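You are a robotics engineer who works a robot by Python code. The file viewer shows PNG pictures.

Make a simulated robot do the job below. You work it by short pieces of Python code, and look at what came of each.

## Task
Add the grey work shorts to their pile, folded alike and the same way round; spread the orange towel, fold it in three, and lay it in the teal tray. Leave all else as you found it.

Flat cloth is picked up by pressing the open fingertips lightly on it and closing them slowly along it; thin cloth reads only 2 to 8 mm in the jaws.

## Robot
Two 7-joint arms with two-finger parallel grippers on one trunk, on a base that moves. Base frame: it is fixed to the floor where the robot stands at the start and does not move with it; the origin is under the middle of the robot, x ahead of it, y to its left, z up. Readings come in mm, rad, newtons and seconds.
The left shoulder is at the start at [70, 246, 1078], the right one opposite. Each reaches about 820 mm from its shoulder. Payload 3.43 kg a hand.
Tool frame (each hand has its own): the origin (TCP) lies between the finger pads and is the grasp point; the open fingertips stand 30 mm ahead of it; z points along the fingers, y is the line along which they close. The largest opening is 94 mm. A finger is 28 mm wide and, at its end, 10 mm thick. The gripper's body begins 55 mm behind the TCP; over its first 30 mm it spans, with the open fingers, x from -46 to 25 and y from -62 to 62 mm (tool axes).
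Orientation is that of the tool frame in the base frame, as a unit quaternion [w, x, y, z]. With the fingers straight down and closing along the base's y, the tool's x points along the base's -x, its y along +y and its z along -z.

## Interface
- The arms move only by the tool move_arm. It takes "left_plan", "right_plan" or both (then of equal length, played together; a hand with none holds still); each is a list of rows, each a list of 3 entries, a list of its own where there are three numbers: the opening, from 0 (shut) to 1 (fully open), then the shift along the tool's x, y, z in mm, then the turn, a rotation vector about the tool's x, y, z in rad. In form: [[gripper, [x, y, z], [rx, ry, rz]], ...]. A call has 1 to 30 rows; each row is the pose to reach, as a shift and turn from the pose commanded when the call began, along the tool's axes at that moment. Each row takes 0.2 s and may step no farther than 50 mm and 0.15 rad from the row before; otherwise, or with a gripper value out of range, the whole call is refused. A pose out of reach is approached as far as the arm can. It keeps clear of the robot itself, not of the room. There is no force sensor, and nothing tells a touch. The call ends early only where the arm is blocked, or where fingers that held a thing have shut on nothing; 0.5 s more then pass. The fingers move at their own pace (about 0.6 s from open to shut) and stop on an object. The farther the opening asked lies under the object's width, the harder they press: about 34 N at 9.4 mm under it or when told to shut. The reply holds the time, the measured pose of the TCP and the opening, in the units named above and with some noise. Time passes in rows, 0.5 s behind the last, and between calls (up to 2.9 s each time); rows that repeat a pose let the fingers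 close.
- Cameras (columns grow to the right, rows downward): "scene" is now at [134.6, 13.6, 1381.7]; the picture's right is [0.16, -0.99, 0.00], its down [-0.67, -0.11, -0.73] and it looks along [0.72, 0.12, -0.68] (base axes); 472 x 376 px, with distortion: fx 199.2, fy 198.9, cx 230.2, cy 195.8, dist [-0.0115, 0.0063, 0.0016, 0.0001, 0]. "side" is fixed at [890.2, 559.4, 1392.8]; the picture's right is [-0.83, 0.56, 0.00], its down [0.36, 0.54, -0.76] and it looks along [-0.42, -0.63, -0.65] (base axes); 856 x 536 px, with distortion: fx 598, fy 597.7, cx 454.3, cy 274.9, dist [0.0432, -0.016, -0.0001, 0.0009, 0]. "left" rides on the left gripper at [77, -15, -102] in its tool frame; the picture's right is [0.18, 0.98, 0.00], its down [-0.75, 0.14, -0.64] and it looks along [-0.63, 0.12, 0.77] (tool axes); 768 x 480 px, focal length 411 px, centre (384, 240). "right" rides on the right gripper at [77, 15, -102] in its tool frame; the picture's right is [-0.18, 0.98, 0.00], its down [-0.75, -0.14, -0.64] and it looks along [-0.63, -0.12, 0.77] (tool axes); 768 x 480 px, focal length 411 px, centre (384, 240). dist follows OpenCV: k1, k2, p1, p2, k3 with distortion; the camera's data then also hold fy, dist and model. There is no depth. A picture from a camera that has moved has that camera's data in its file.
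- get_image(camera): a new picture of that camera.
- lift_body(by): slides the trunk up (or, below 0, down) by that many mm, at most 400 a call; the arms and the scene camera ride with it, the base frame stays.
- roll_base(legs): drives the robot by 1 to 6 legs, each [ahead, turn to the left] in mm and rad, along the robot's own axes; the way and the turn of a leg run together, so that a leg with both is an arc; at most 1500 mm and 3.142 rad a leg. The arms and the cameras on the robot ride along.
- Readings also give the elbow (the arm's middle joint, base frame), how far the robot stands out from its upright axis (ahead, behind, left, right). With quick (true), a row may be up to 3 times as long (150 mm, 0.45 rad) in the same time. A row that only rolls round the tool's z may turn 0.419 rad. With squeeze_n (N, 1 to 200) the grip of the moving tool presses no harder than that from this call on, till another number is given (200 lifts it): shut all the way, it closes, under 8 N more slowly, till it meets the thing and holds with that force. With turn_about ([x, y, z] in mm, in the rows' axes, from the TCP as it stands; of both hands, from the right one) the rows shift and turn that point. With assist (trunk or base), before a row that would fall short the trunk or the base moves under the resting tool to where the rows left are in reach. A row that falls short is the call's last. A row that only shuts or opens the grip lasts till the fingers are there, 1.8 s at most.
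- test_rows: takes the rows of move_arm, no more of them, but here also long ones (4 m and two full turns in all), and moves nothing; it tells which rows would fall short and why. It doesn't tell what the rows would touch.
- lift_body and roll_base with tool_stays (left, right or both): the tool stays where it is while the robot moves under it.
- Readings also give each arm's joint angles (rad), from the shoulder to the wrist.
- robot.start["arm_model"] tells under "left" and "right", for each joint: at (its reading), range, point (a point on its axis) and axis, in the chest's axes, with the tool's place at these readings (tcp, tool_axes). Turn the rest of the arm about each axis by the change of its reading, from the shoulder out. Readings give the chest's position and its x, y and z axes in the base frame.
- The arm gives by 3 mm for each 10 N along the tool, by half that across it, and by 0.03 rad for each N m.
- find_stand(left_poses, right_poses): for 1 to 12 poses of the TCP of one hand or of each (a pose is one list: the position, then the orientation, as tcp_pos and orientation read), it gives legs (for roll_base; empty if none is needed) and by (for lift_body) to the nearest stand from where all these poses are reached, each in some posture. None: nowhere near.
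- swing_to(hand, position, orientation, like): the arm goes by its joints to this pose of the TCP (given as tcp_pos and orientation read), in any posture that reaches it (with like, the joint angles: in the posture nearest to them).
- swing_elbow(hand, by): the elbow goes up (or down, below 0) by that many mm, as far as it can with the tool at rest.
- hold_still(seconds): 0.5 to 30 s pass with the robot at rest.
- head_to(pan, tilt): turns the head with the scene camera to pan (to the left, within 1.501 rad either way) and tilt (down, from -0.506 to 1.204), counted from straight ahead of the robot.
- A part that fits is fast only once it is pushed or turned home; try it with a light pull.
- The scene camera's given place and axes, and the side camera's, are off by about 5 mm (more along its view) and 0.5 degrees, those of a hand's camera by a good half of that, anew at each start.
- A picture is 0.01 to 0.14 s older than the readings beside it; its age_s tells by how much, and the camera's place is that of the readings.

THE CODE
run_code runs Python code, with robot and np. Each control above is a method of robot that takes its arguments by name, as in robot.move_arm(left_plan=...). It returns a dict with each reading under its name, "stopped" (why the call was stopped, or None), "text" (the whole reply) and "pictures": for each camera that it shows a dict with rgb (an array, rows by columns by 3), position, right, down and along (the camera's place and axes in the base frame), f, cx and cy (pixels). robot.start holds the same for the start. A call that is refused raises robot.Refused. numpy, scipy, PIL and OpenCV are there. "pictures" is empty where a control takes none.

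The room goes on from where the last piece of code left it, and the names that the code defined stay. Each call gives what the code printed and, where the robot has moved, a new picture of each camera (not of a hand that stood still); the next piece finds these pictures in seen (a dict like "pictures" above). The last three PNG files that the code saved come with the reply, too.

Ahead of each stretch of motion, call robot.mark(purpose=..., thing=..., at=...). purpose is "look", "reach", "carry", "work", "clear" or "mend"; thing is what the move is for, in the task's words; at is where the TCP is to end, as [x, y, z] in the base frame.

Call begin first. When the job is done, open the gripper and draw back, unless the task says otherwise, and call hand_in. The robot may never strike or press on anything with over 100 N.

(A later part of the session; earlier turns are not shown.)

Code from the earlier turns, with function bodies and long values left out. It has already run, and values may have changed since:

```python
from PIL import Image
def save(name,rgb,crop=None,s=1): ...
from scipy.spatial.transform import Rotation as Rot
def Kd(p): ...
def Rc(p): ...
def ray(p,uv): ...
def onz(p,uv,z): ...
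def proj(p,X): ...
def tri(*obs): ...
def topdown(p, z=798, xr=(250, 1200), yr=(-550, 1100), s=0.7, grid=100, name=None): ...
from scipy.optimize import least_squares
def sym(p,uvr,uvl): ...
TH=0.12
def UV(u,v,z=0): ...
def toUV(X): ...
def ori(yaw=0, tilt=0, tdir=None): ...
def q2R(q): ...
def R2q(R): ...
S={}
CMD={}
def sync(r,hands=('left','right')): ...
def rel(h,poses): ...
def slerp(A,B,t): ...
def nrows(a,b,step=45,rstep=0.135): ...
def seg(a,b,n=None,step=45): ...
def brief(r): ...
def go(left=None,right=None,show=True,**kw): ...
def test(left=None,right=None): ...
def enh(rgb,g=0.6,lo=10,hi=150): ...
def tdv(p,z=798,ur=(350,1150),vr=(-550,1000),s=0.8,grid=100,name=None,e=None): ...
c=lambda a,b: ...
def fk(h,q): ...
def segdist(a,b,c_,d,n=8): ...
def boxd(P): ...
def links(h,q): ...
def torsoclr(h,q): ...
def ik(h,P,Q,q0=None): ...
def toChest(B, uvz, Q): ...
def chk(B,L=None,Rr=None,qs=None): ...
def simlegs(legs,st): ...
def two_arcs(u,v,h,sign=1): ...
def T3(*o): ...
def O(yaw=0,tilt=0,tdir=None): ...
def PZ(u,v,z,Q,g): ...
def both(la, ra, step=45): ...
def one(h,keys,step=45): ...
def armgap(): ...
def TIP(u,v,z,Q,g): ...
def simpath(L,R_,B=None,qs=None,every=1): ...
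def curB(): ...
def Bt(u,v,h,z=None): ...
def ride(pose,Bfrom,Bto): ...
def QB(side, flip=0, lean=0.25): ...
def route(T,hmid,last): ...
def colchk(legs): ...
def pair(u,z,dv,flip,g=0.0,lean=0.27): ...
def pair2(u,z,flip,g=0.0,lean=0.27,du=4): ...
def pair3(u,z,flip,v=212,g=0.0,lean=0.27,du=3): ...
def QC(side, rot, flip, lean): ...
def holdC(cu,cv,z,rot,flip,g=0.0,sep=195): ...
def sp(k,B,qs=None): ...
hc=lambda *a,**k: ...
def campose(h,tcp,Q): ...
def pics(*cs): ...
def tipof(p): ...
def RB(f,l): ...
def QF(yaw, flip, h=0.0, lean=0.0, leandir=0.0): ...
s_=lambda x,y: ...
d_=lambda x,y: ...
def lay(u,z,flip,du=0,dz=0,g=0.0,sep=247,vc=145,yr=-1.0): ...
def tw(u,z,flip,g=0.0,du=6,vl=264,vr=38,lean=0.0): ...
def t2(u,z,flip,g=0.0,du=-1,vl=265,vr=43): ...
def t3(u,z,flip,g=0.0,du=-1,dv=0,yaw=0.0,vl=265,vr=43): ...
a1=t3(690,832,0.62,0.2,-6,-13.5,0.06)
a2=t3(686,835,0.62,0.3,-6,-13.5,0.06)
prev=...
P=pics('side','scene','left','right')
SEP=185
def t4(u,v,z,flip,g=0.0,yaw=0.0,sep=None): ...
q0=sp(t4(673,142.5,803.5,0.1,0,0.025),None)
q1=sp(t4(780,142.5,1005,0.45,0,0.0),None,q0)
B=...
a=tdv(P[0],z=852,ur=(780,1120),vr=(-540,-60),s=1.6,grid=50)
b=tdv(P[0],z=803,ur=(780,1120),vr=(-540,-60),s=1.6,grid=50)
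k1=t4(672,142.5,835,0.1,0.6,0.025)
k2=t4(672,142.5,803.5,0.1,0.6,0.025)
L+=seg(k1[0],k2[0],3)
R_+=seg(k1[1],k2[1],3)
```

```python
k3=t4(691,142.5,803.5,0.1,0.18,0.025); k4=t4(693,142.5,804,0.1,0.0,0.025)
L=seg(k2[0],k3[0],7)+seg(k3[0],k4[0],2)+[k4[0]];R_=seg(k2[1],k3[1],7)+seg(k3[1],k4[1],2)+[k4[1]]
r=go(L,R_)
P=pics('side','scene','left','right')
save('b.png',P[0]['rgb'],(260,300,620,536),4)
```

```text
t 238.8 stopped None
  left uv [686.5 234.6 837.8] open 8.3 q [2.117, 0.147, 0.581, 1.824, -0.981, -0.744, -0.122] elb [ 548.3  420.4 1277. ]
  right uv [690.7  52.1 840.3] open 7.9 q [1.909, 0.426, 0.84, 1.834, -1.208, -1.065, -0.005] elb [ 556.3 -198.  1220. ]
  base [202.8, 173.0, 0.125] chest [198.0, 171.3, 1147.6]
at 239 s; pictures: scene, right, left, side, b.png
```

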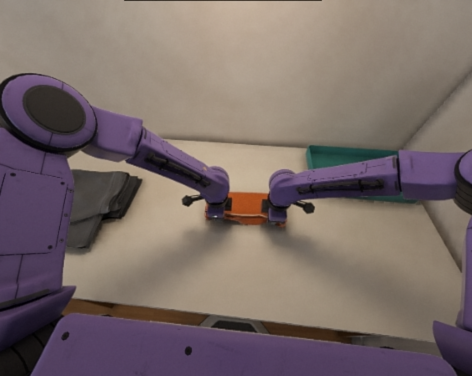

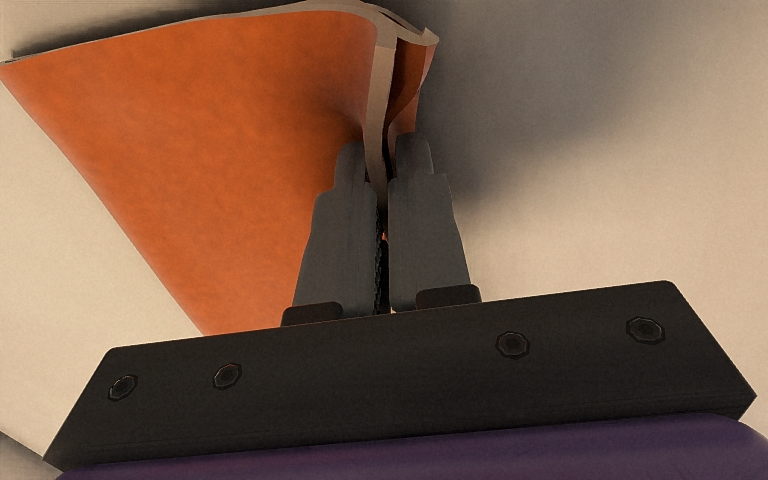

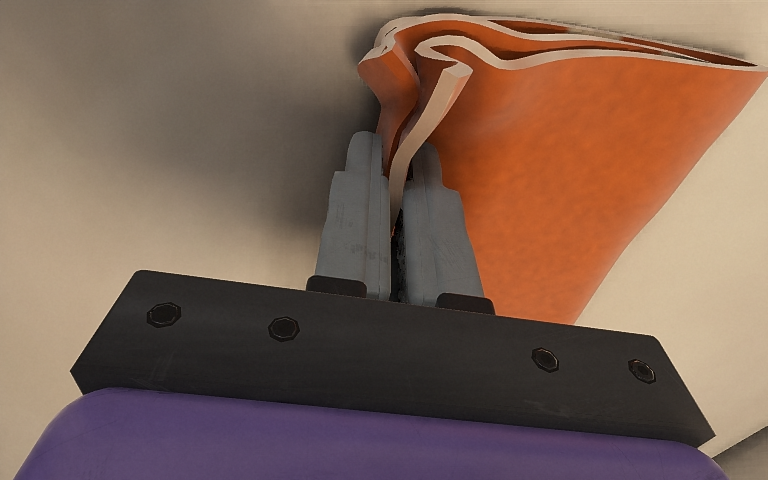

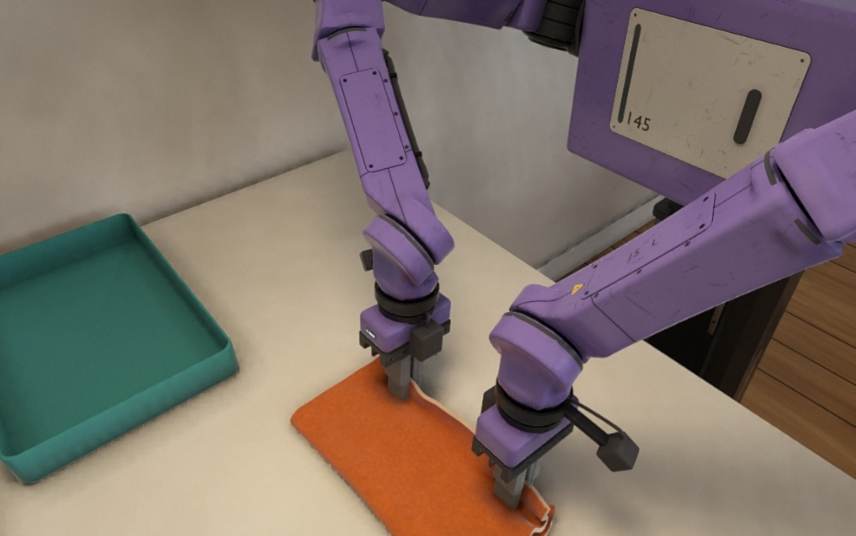

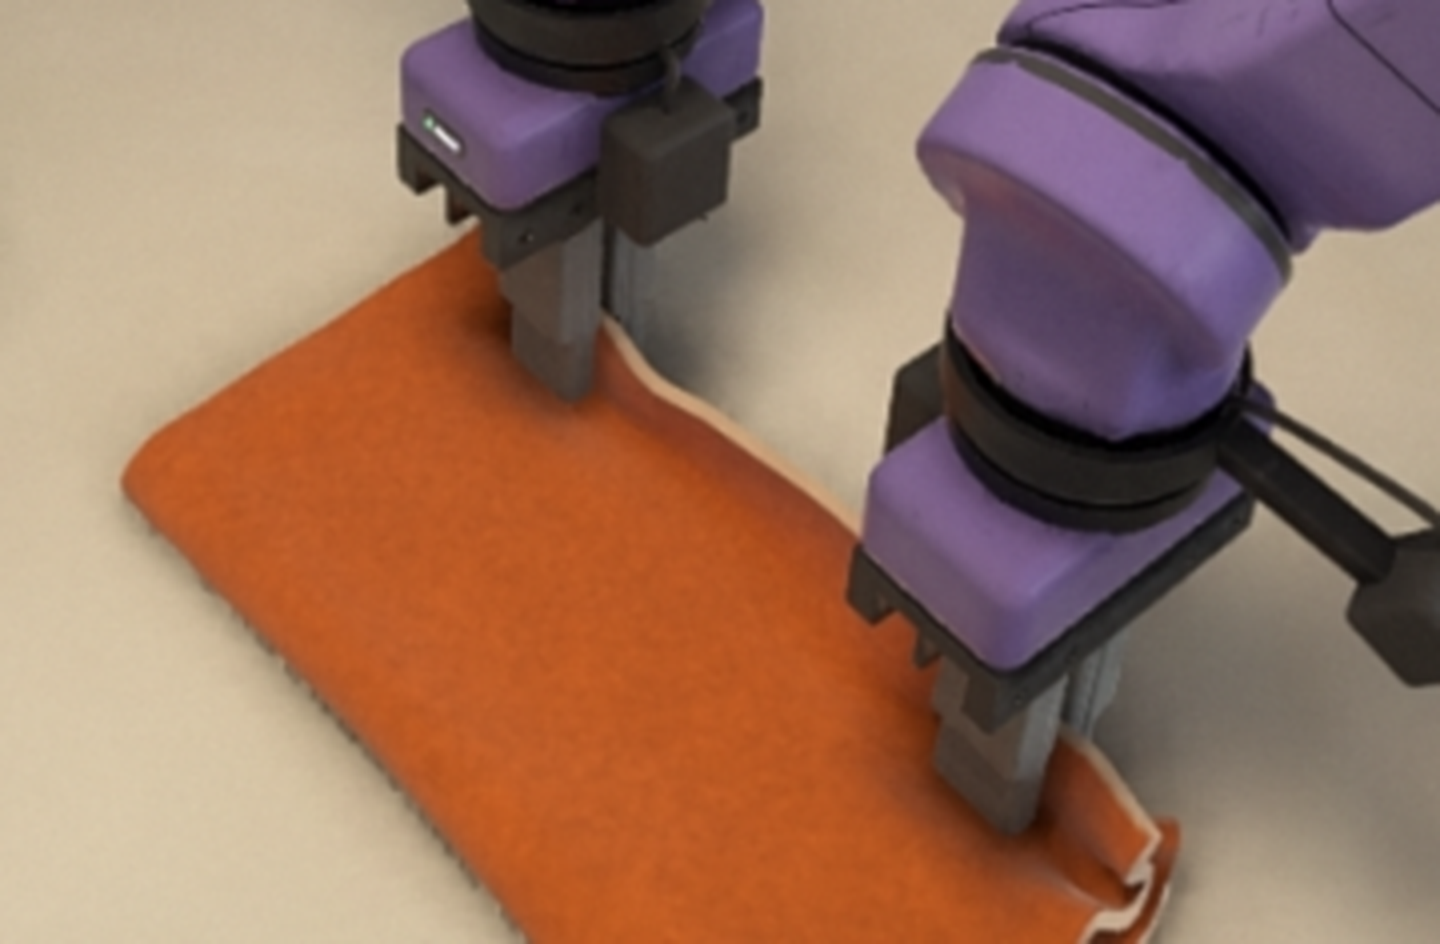

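```python
robot.mark(purpose='carry',thing='folded orange towel to the teal tray',at=[float(x) for x in t4(908,-294,808,0.1)[0][0]])
ks=[t4(697,142.5,828,0.12,0,0.025),t4(712,142.5,862,0.2,0,0.025)]
L,R_=both([k[0] for k in ks],[k[1] for k in ks],step=18)
r=go(L,R_)
P=pics('side','scene','left','right')
save('b.png',P[0]['rgb'],(260,280,620,536),4)
save('a.png',P[1]['rgb'],(170,150,330,260),7)
```

```text
t 240.3 stopped None
  left uv [705.6 235.5 890.3] open 7.6 q [2.251, 0.187, 0.607, 1.883, -0.997, -0.777, -0.087] elb [ 527.5  432.  1310. ]
  right uv [709.5  50.1 891.5] open 7.6 q [2.032, 0.466, 0.86, 1.894, -1.21, -1.101, 0.028] elb [ 542.  -208.4 1250. ]
  base [202.8, 173.0, 0.125] chest [201.7, 171.8, 1148.3]
at 241 s; pictures: scene, right, left, side, b.png, a.png
```

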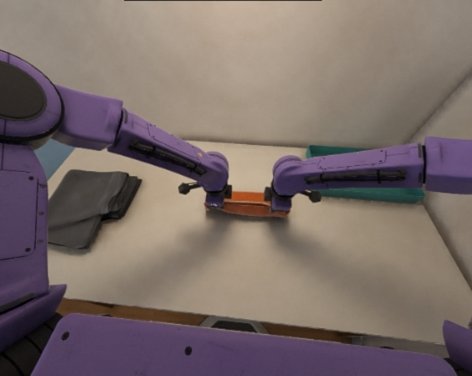

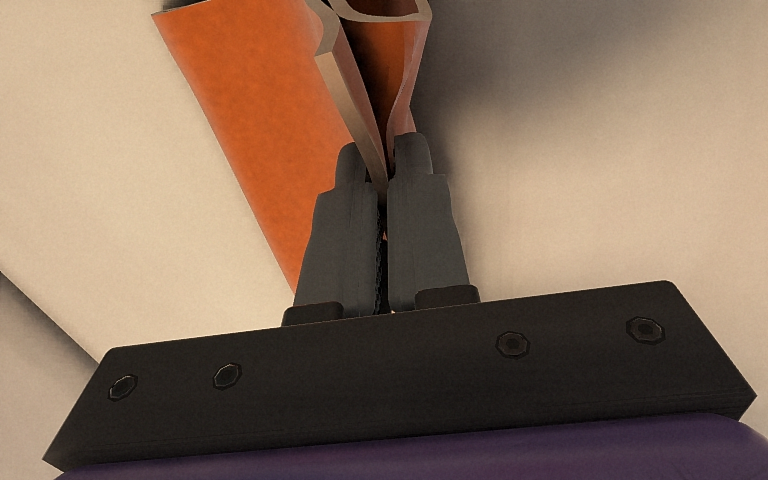

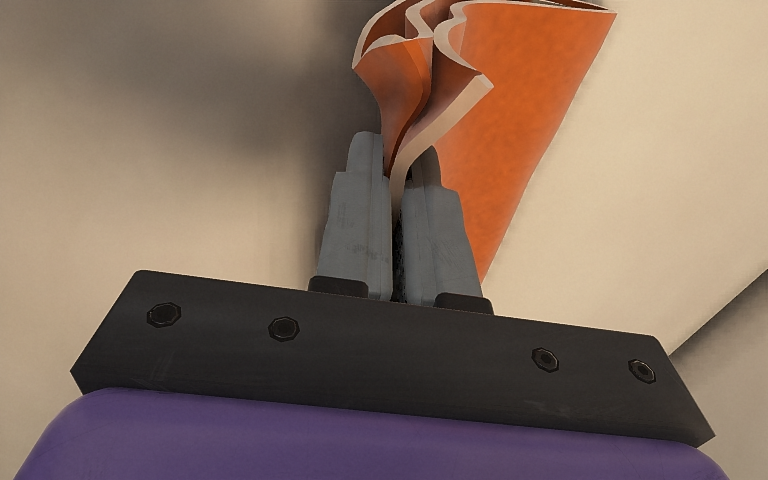

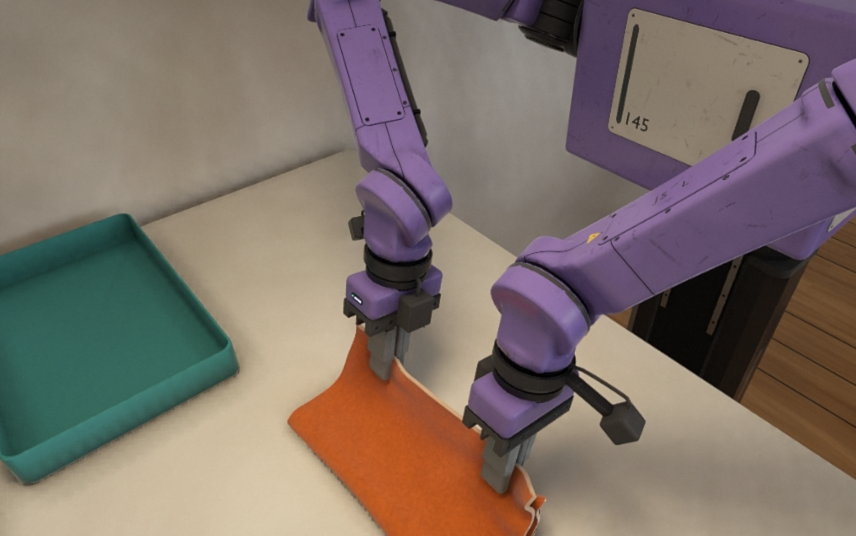

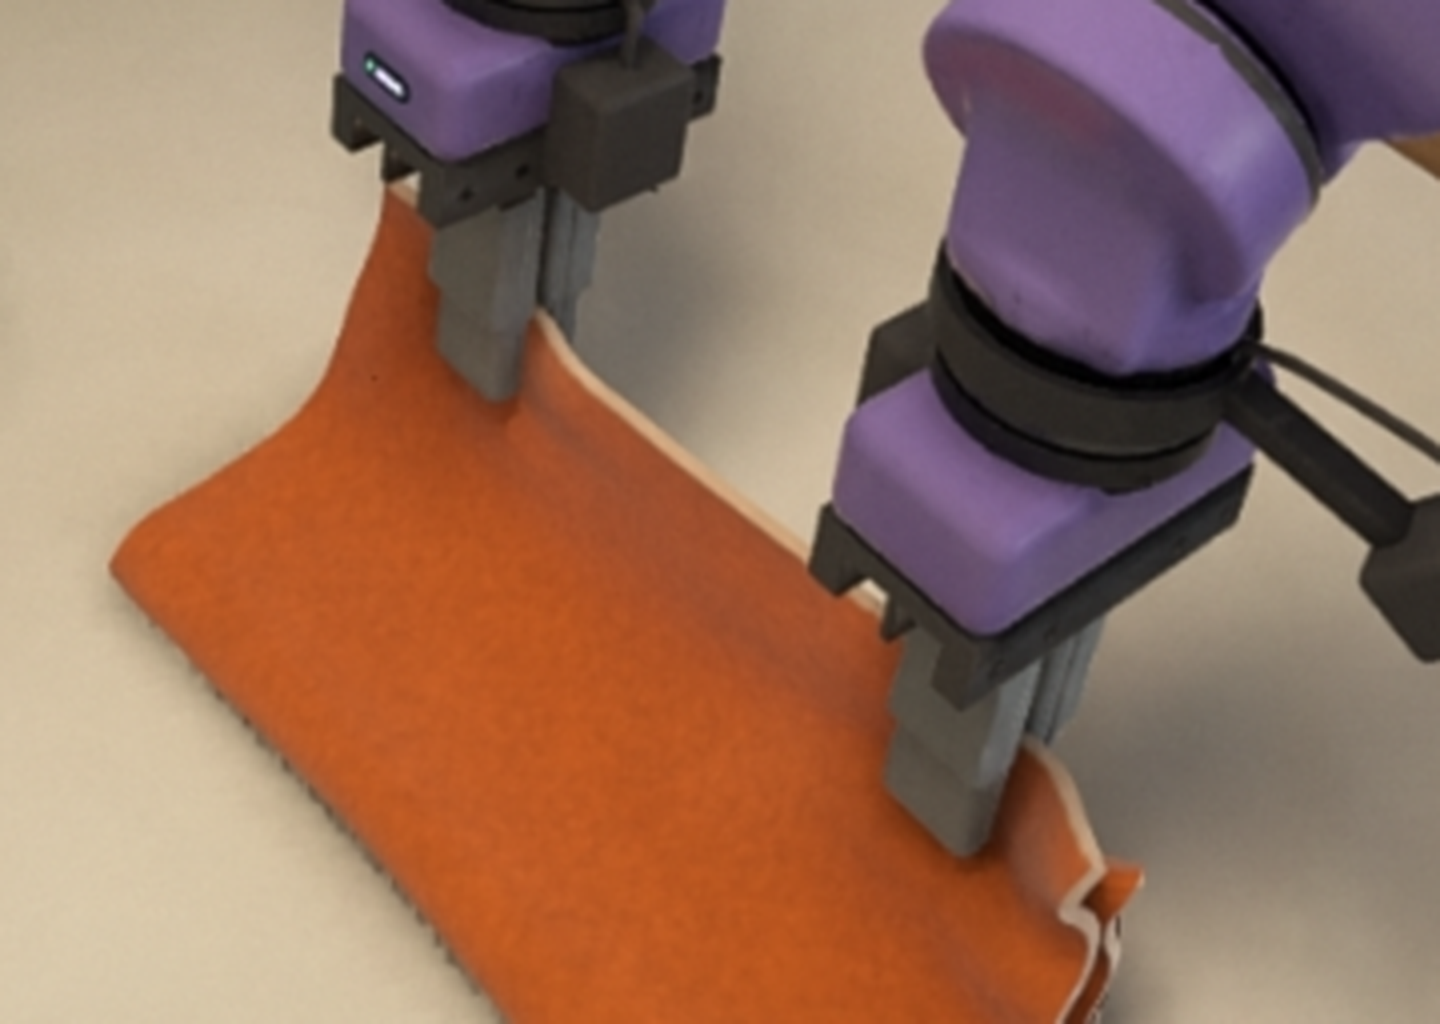

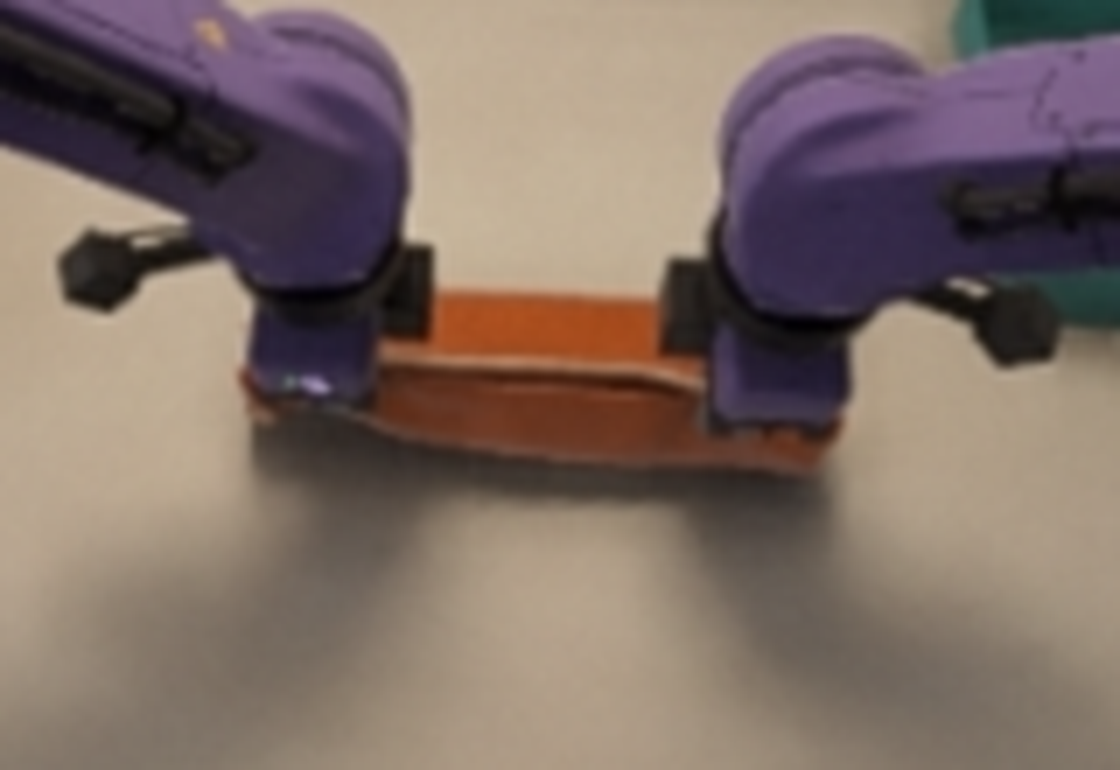

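```python
ks=[t4(738,142.5,905,0.28,0,0.025),t4(765,142.5,945,0.35,0,0.03),t4(785,142.5,985,0.4,0,0.06),t4(790,142.5,1025,0.42,0,0.1)]
L,R_=both([k[0] for k in ks],[k[1] for k in ks],step=25)
print(len(L),robot.test_rows(left_plan=rel('left',L),right_plan=rel('right',R_))['text'][:200])
r=go(L,R_)
P=pics('side','scene','left','right')
save('b.png',P[0]['rgb'],(160,220,620,536),3)
save('a.png',P[1]['rgb'],(170,110,330,240),7)
st=S['robot x, y, heading'];T=np.array(Bt(355,42,-0.37)[:3])
f=lambda q:(simlegs([[0,q[0]],[q[1],T[2]-st[2]-q[0]]],st)-T)[:2]
s=least_squares(f,[-0.9,160]);legs=[[0.0,float(s.x[0])],[float(s.x[1]),float(T[2]-st[2]-s.x[0])]]
print(legs);colchk(legs)
```

```text
8 every row is in reach
t 243.1 stopped None
  left uv [ 770.5  233.3 1051.1] open 7.6 q [2.512, 0.22, 0.691, 1.761, -0.805, -1.005, -0.106] elb [ 476.   439.2 1366. ]
  right uv [ 788.7   49.4 1051.6] open 7.6 q [2.229, 0.515, 1.004, 1.74, -1.056, -1.251, -0.19] elb [ 511.4 -219.8 1297. ]
  base [202.8, 172.9, 0.125] chest [201.7, 171.6, 1147.8]
[[0.0, -0.9753763443589865], [172.23100898983796, 0.6003763443589865]]
222 147 -0.97
355 42 -0.37
column max u 362
at 244 s; pictures: scene, right, left, side, b.png, a.png
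```

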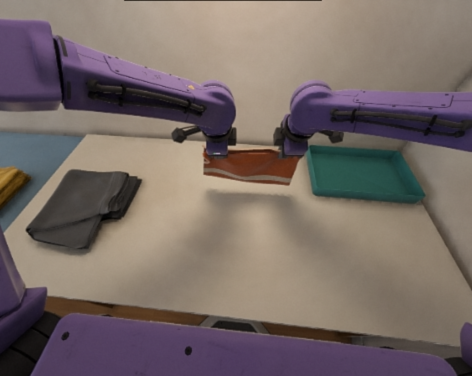

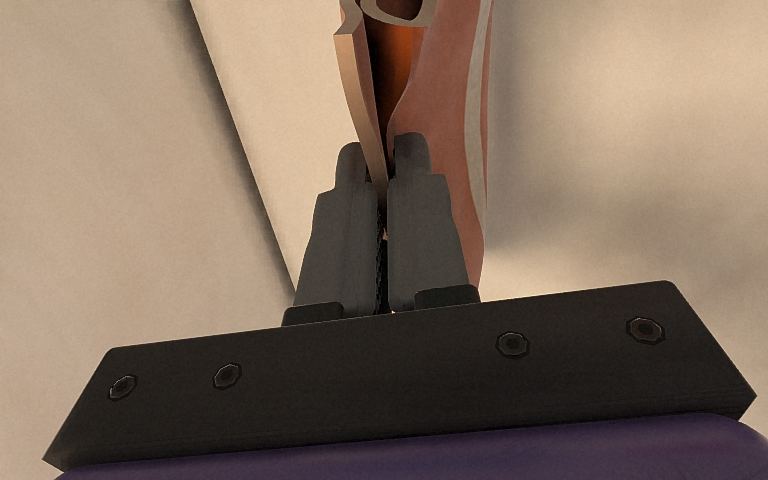

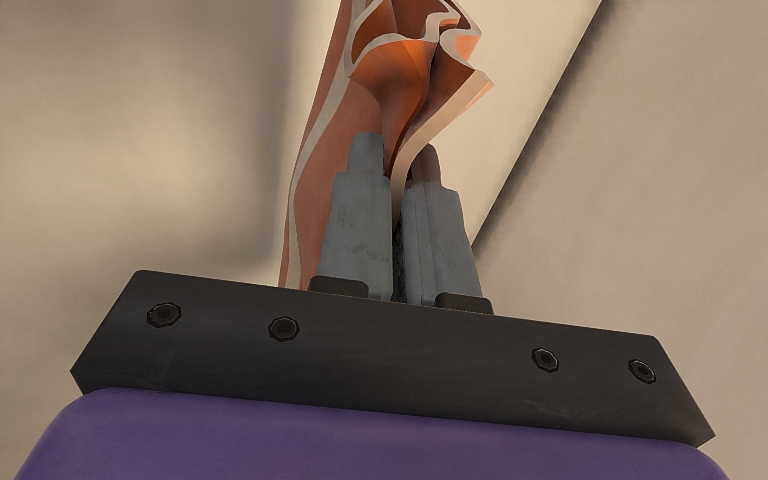

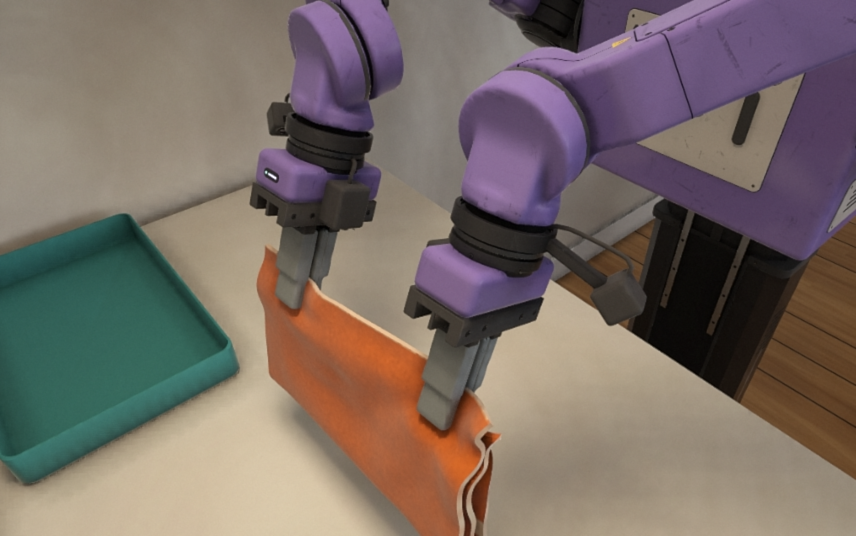

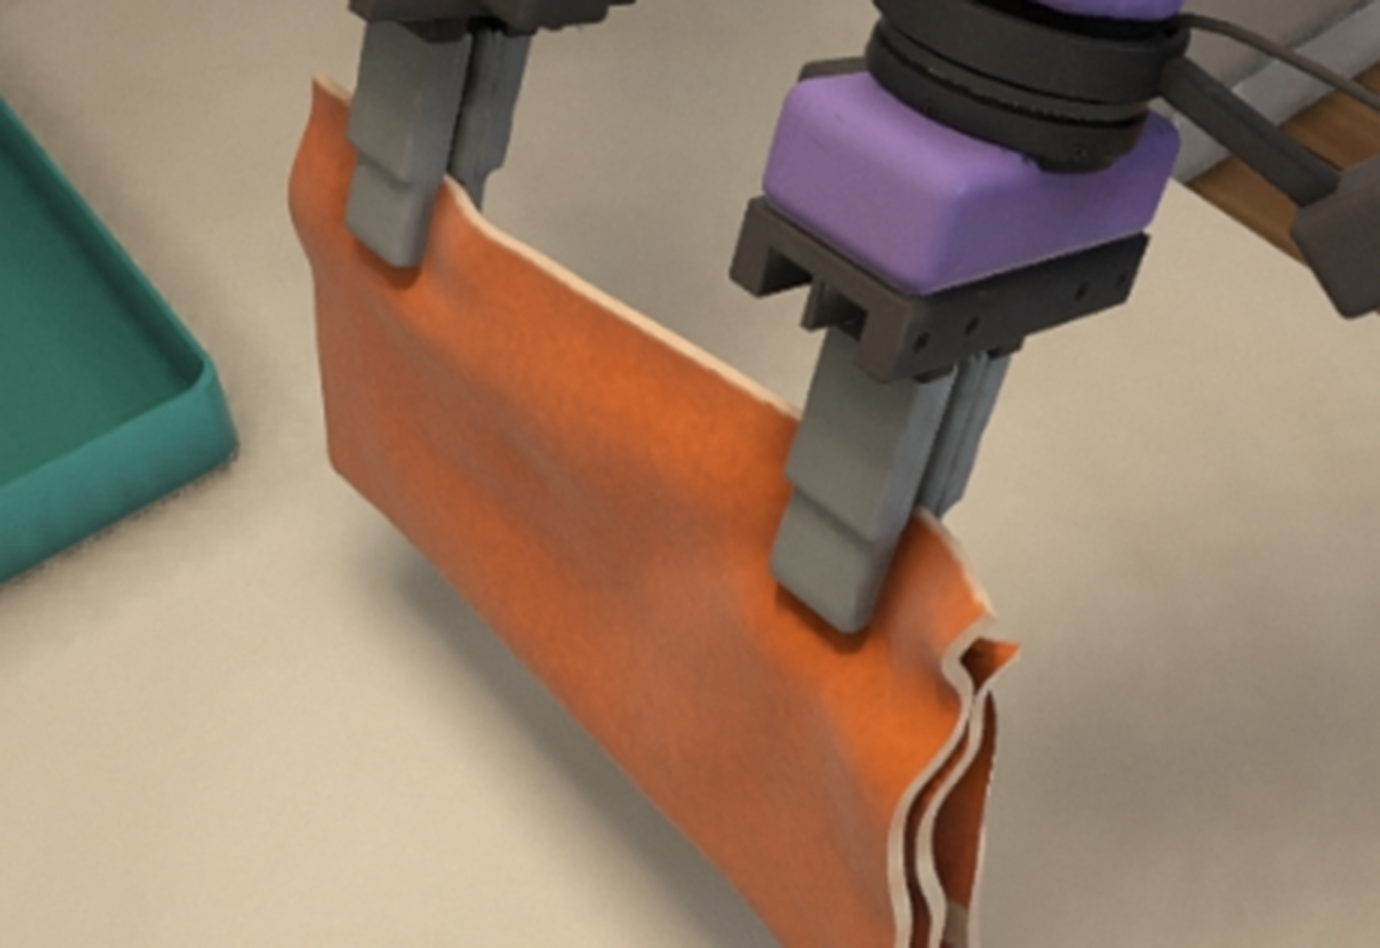

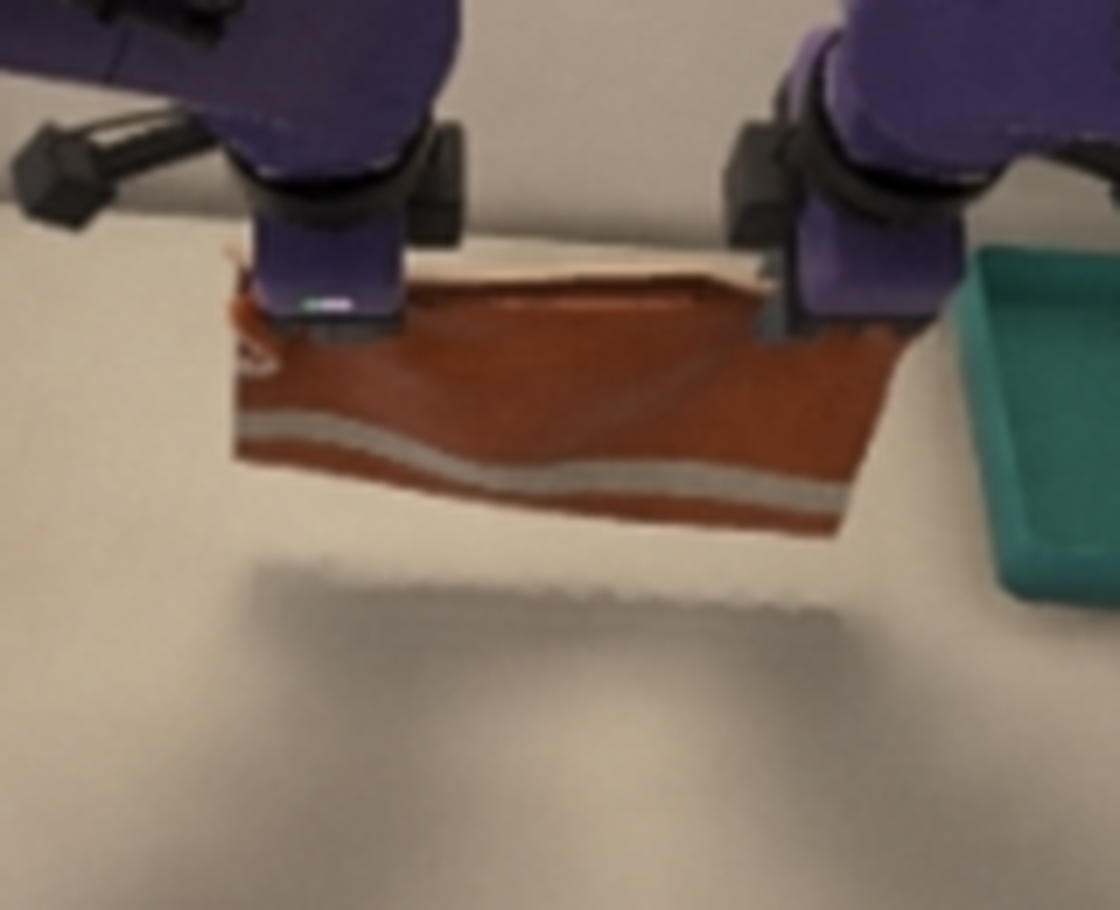

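```python
lowR=T3((P[0],(271,376)),(P[1],(289.3,186.4)));print(lowR)
print(tipof(CMD['left']),tipof(CMD['right']))
assert lowR[0][2]>870
r=robot.roll_base(legs=legs); sync(r); brief(r)
B=curB();print(toUV([B[0],B[1],0]),B[2]-TH)
print(tipof(CMD['left']),tipof(CMD['right']))
```

```text
(array([818. , -15.7, 864.7]), [3.5, 3.5])
[ 780.8  234.5 1025. ] [ 799.2   50.5 1025. ]
Traceback (most recent call last):
  File "code108", line 3, in <module>
    assert lowR[0][2]>870
           ^^^^^^^^^^^^^^
AssertionError
at 244 s; pictures: none, as the robot has not moved
```

```python
for z in (865,875,885): print(z,toUV(onz(P[0],(271,376),z)),toUV(onz(P[1],(289.3,186.4),z)),toUV(onz(P[1],(203.6,175.7),z)))
k=t4(792,142.5,1055,0.44,0,0.16)
L,R_=both([k[0]],[k[1]],step=20)
print(len(L),robot.test_rows(left_plan=rel('left',L),right_plan=rel('right',R_))['text'][:200])
r=go(L,R_,show=False)
r=robot.roll_base(legs=legs); sync(r); brief(r)
B=curB();print(toUV([B[0],B[1],0]),B[2]-TH)
print(tipof(CMD['left']),tipof(CMD['right']))
```

```text
865 [819.  -19.7 865. ] [814.8 -12.6 865. ] [832.8 307.6 865. ]
875 [821.5 -10.8 875. ] [806.6  -9.7 875. ] [824.3 304.9 875. ]
885 [824.   -1.9 885. ] [798.3  -6.7 885. ] [815.7 302.2 885. ]
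2 every row is in reach
t 250.8 stopped None
  left uv [ 894.3  -75.4 1080.6] open 7.6 q [2.571, 0.211, 0.705, 1.752, -0.747, -1.072, -0.052] elb [ 684.7  223.6 1377. ]
  right uv [ 856.  -257.  1081.8] open 7.2 q [2.257, 0.527, 1.033, 1.702, -0.998, -1.278, -0.295] elb [ 489.  -405.6 1303. ]
  base [345.7, 82.2, -0.246] chest [346.7, 82.0, 1147.7]
[354.   39.9   0. ] -0.366
[ 906.8  -77.9 1053.5] [ 868.5 -259.5 1054.7]
at 251 s; pictures: scene, right, left, side
```

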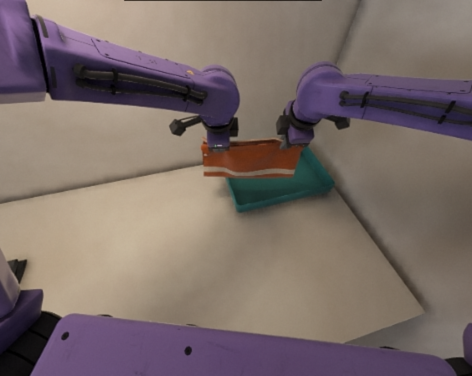

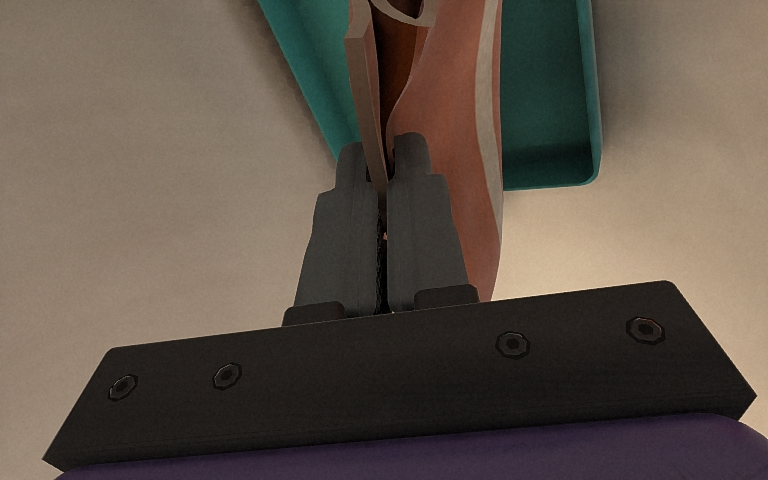

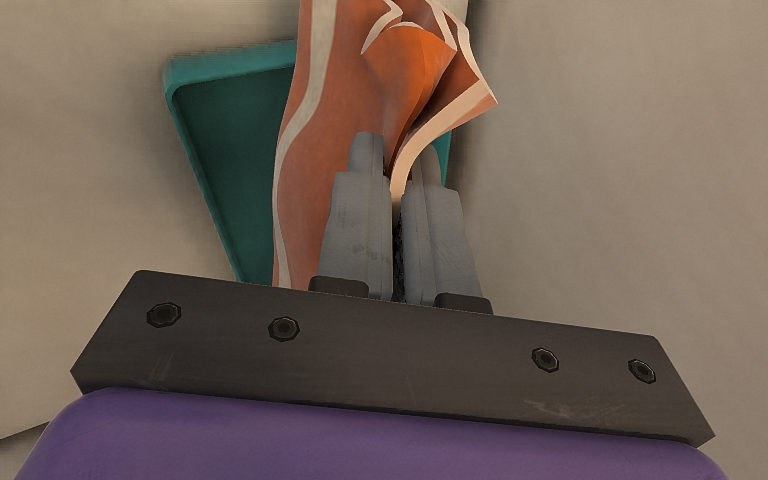

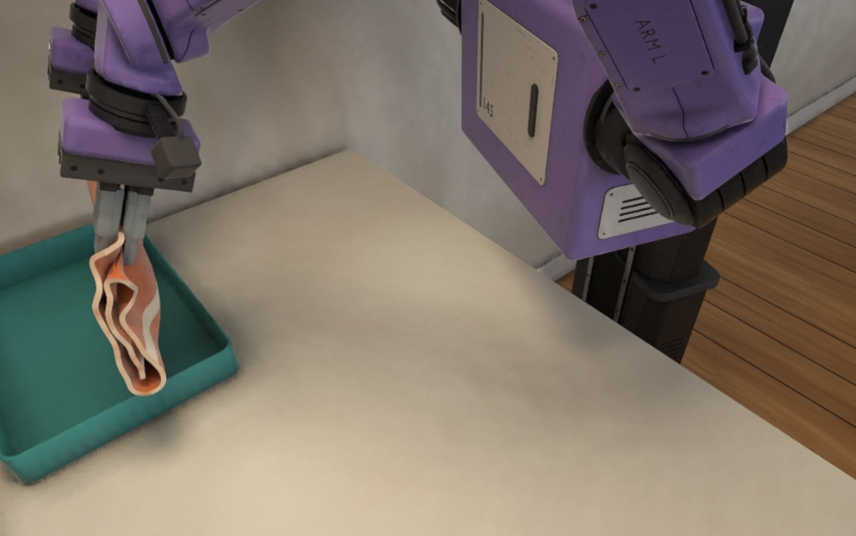

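```python
print('lowL',T3((seen['side'],(148,394)),(seen['scene'],(204,177))))
ks=[t4(950,-245,1052,0.5,0,-0.08),t4(995,-290,1030,0.55,0,-0.01),t4(1003,-294,985,0.55,0,0.0)]
L,R_=both([k[0] for k in ks],[k[1] for k in ks],step=25)
print(len(L),robot.test_rows(left_plan=rel('left',L),right_plan=rel('right',R_))['text'][:300])
q=simpath(L,R_,every=3)
```

```text
lowL (array([931.9, -27.4, 918.9]), [2.5, 2.5])
10 every row is in reach
0 l [560.  75. -68.] e0 clr97 cam368 q[ 2.5  0.2  0.7  1.7 -0.7 -1.1 -0. ] | r [ 594. -107.  -67.] e0 clr132 cam432 q[ 2.2  0.5  1.   1.6 -1.  -1.3 -0.4] gap 185
3 l [604.  43. -69.] e0 clr84 cam404 q[ 2.4  0.   0.7  1.4 -0.7 -1.1  0. ] | r [ 652. -136.  -69.] e0 clr133 cam496 q[ 2.1  0.5  1.1  1.4 -1.  -1.2 -0.7] gap 185
6 l [653.  12. -85.] e0 clr75 cam445 q[ 2.2 -0.1  0.7  1.1 -0.7 -1.3  0.1] | r [ 713. -162.  -85.] e0 clr129 cam564 q[ 1.9  0.5  1.2  1.1 -1.  -1.2 -1. ] gap 185
9 l [ 678.    1. -137.] e0 clr75 cam467 q[ 2.  -0.2  0.8  0.9 -0.9 -1.3  0.1] | r [ 744. -172. -137.] e0 clr126 cam598 q[ 1.8  0.4  1.2  0.9 -1.  -1.1 -1.1] gap 185
at 254 s; pictures: scene, side
```

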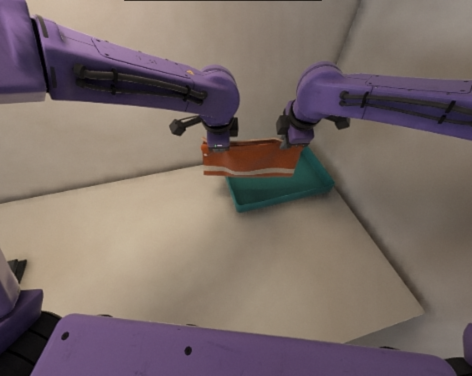

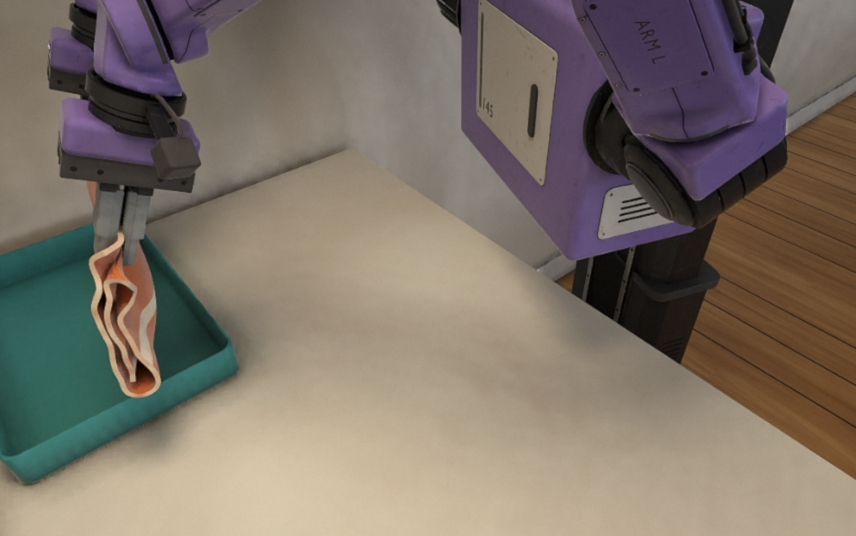

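```python
r=go(L,R_)
P=pics('side','scene','left','right')
save('a.png',P[1]['rgb'],(200,110,380,240),7)
save('b.png',P[0]['rgb'],(0,150,300,500),3)
```

```text
t 256.5 stopped None
  left uv [ 988.1 -201.4 1009.8] open 7.6 q [2.066, -0.253, 0.618, 0.897, -0.688, -1.19, 0.045] elb [ 712.9   73.2 1257. ]
  right uv [ 988.3 -386.5 1009.6] open 7.2 q [1.803, 0.414, 1.18, 0.949, -1.011, -1.075, -1.134] elb [ 554.6 -396.2 1199. ]
  base [345.7, 82.2, -0.246] chest [347.6, 81.9, 1146.8]
at 257 s; pictures: scene, right, left, side, a.png, b.png
```

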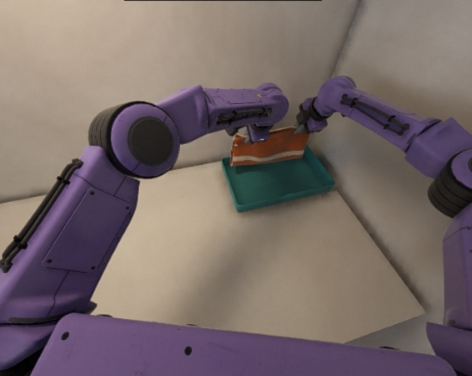

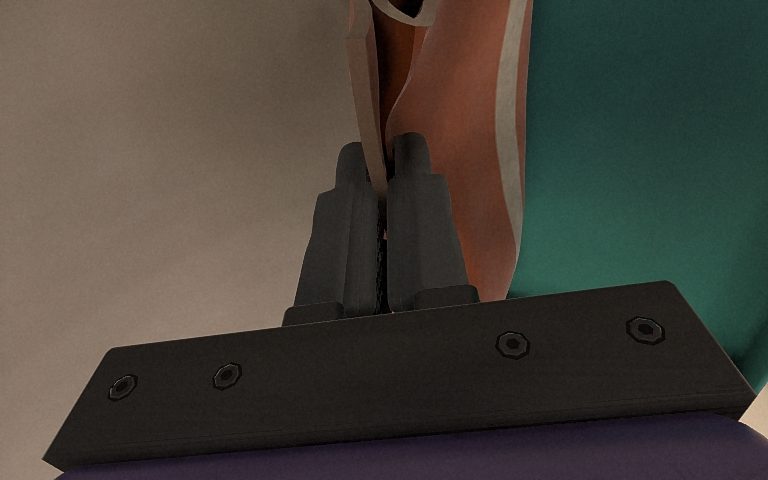

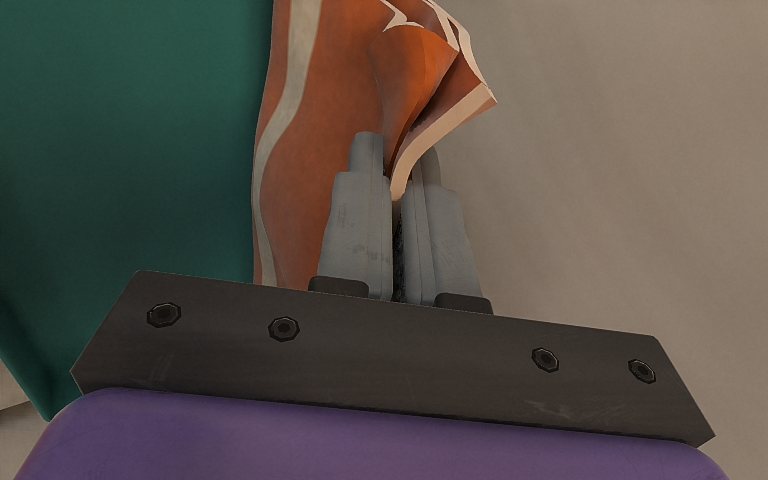

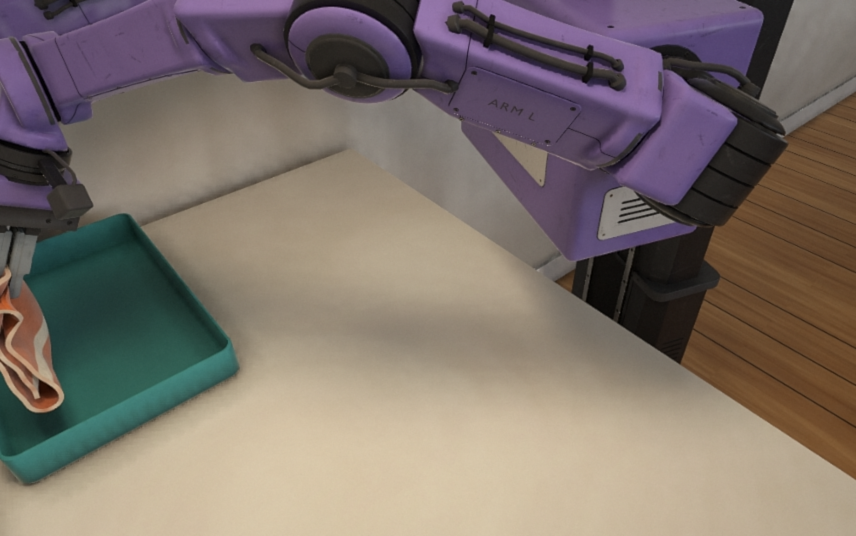

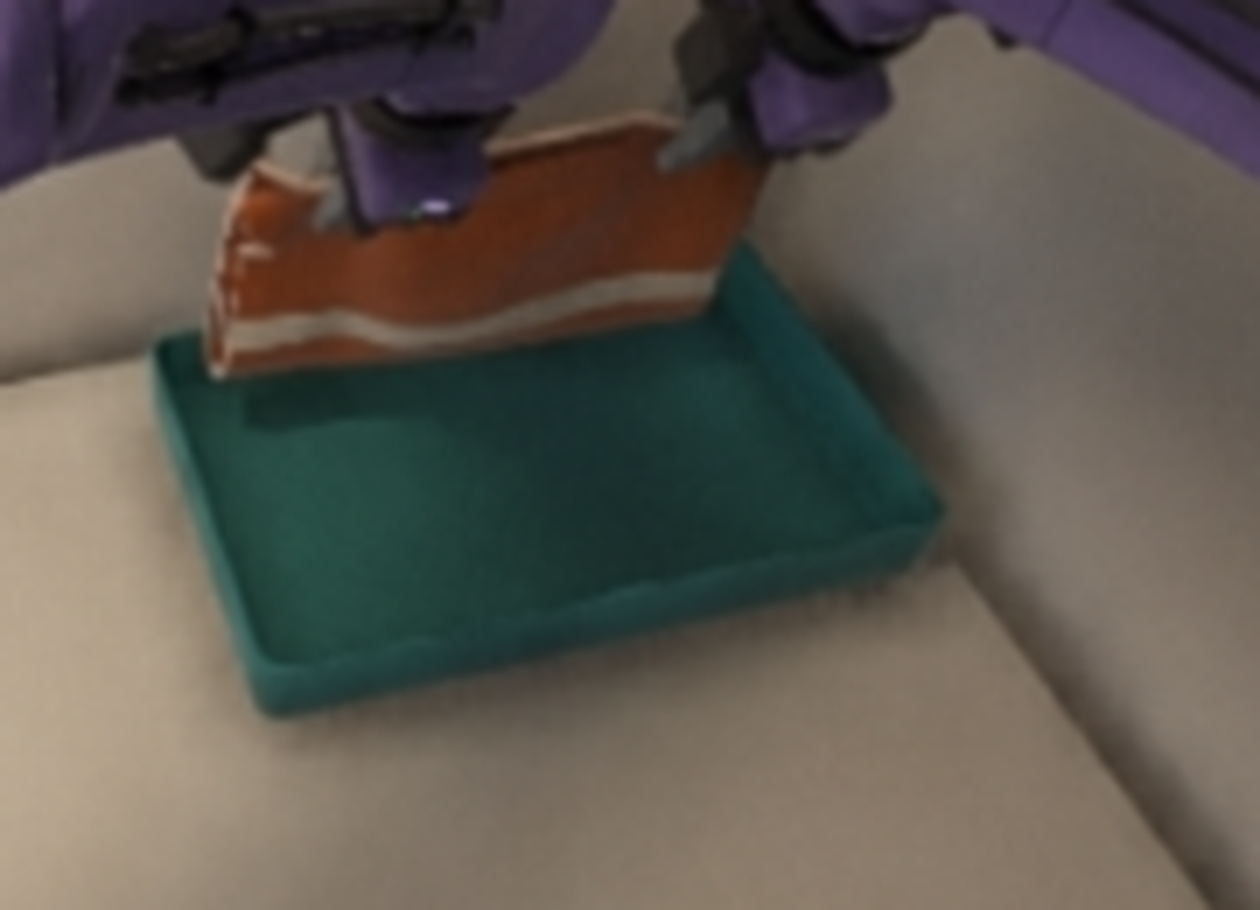

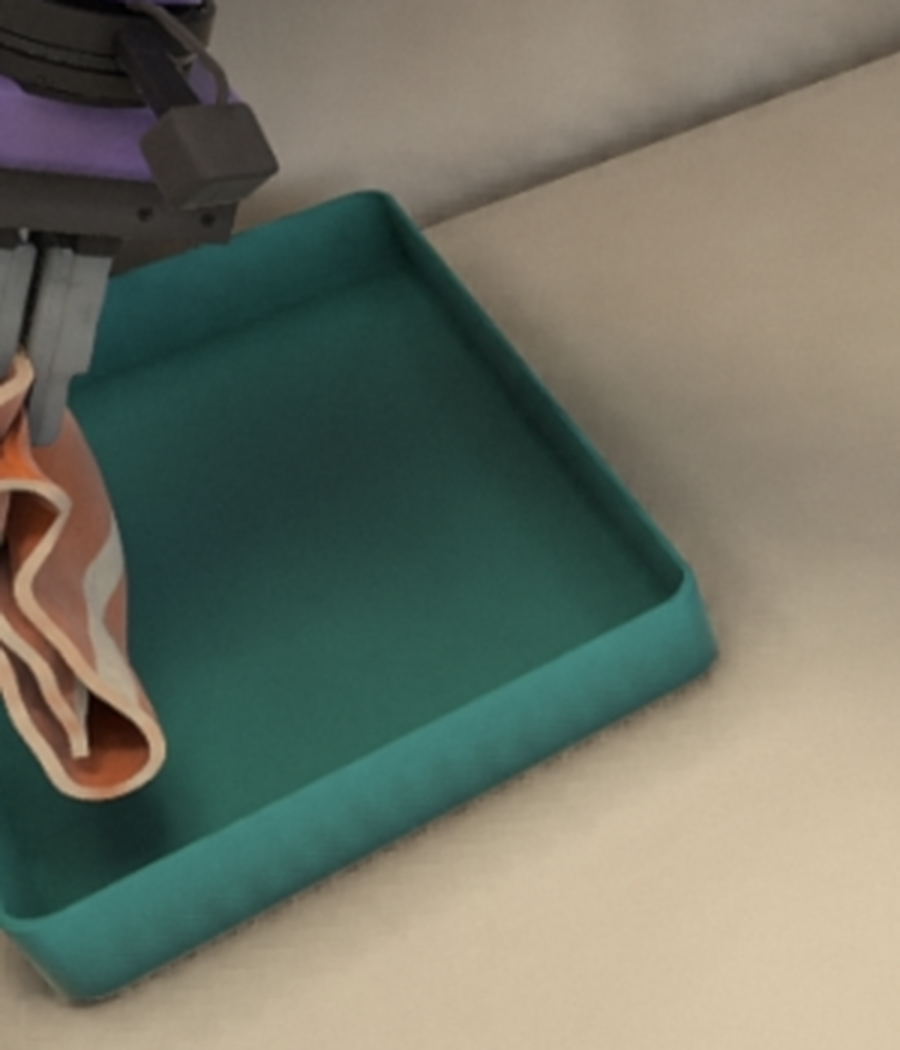

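```python
print('lowL',T3((P[0],(38,415)),(P[1],(231.4,164))))
for z in (835,845): print(toUV(onz(P[1],(300.7,155),z)))
print('rim',[toUV(onz(P[1],(200+x/7,110+y/7),852)).round(0) for x,y in ((152,345),(255,665),(945,510),(745,240))])
ks=[t4(1008,-294,950,0.55),t4(992,-294,930,0.52),t4(962,-294,902,0.44),t4(935,-294,870,0.34),t4(914,-294,840,0.24),t4(902,-294,818,0.15)]
L,R_=both([k[0] for k in ks],[k[1] for k in ks],step=20)
print(len(L),robot.test_rows(left_plan=rel('left',L),right_plan=rel('right',R_))['text'][:300])
```

```text
lowL (array([1029.6, -150.2,  849.2]), [0.5, 0.5])
[1018.9 -459.4  835. ]
[1009.8 -451.7  845. ]
rim [array([1064., -118.,  852.]), array([ 832., -115.,  852.]), array([ 832., -502.,  852.]), array([1060., -502.,  852.])]
12 every row is in reach
at 259 s; pictures: scene, side
```

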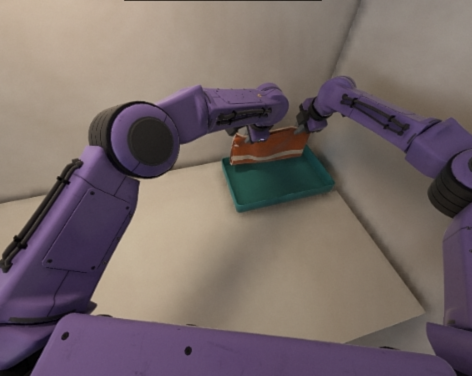

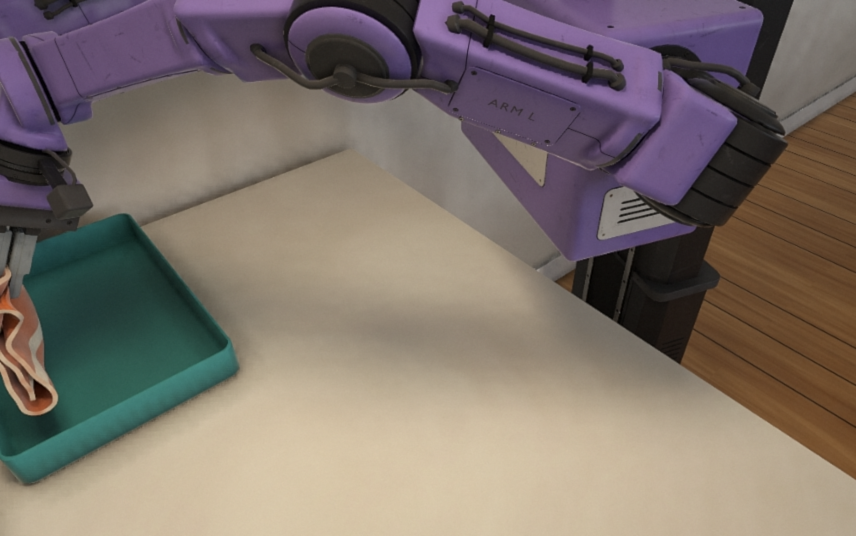

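```python
ks=[t4(1002,-295,948,0.55),t4(988,-295,926,0.52),t4(961,-295,898,0.44),t4(935,-295,868,0.34),t4(915,-295,840,0.24),t4(903,-295,820,0.14)]
L,R_=both([k[0] for k in ks],[k[1] for k in ks],step=20)
r=go(L,R_)
P=pics('side','scene','left','right')
save('a.png',P[1]['rgb'],(200,110,380,240),7)
save('b.png',P[0]['rgb'],(0,200,300,500),4)
```

```text
t 261.9 stopped None
  left uv [ 899.2 -202.5  850.5] open 7.6 q [1.777, -0.239, 0.686, 0.888, -0.557, -1.19, -0.005] elb [ 734.4   67.6 1181.9]
  right uv [ 899.7 -386.7  850.3] open 7.2 q [1.639, 0.422, 1.047, 0.995, -0.904, -1.241, -1.093] elb [ 557.1 -400.6 1151. ]
  base [345.7, 82.2, -0.246] chest [346.8, 82.2, 1147.4]
at 262 s; pictures: scene, right, left, side, a.png, b.png
```

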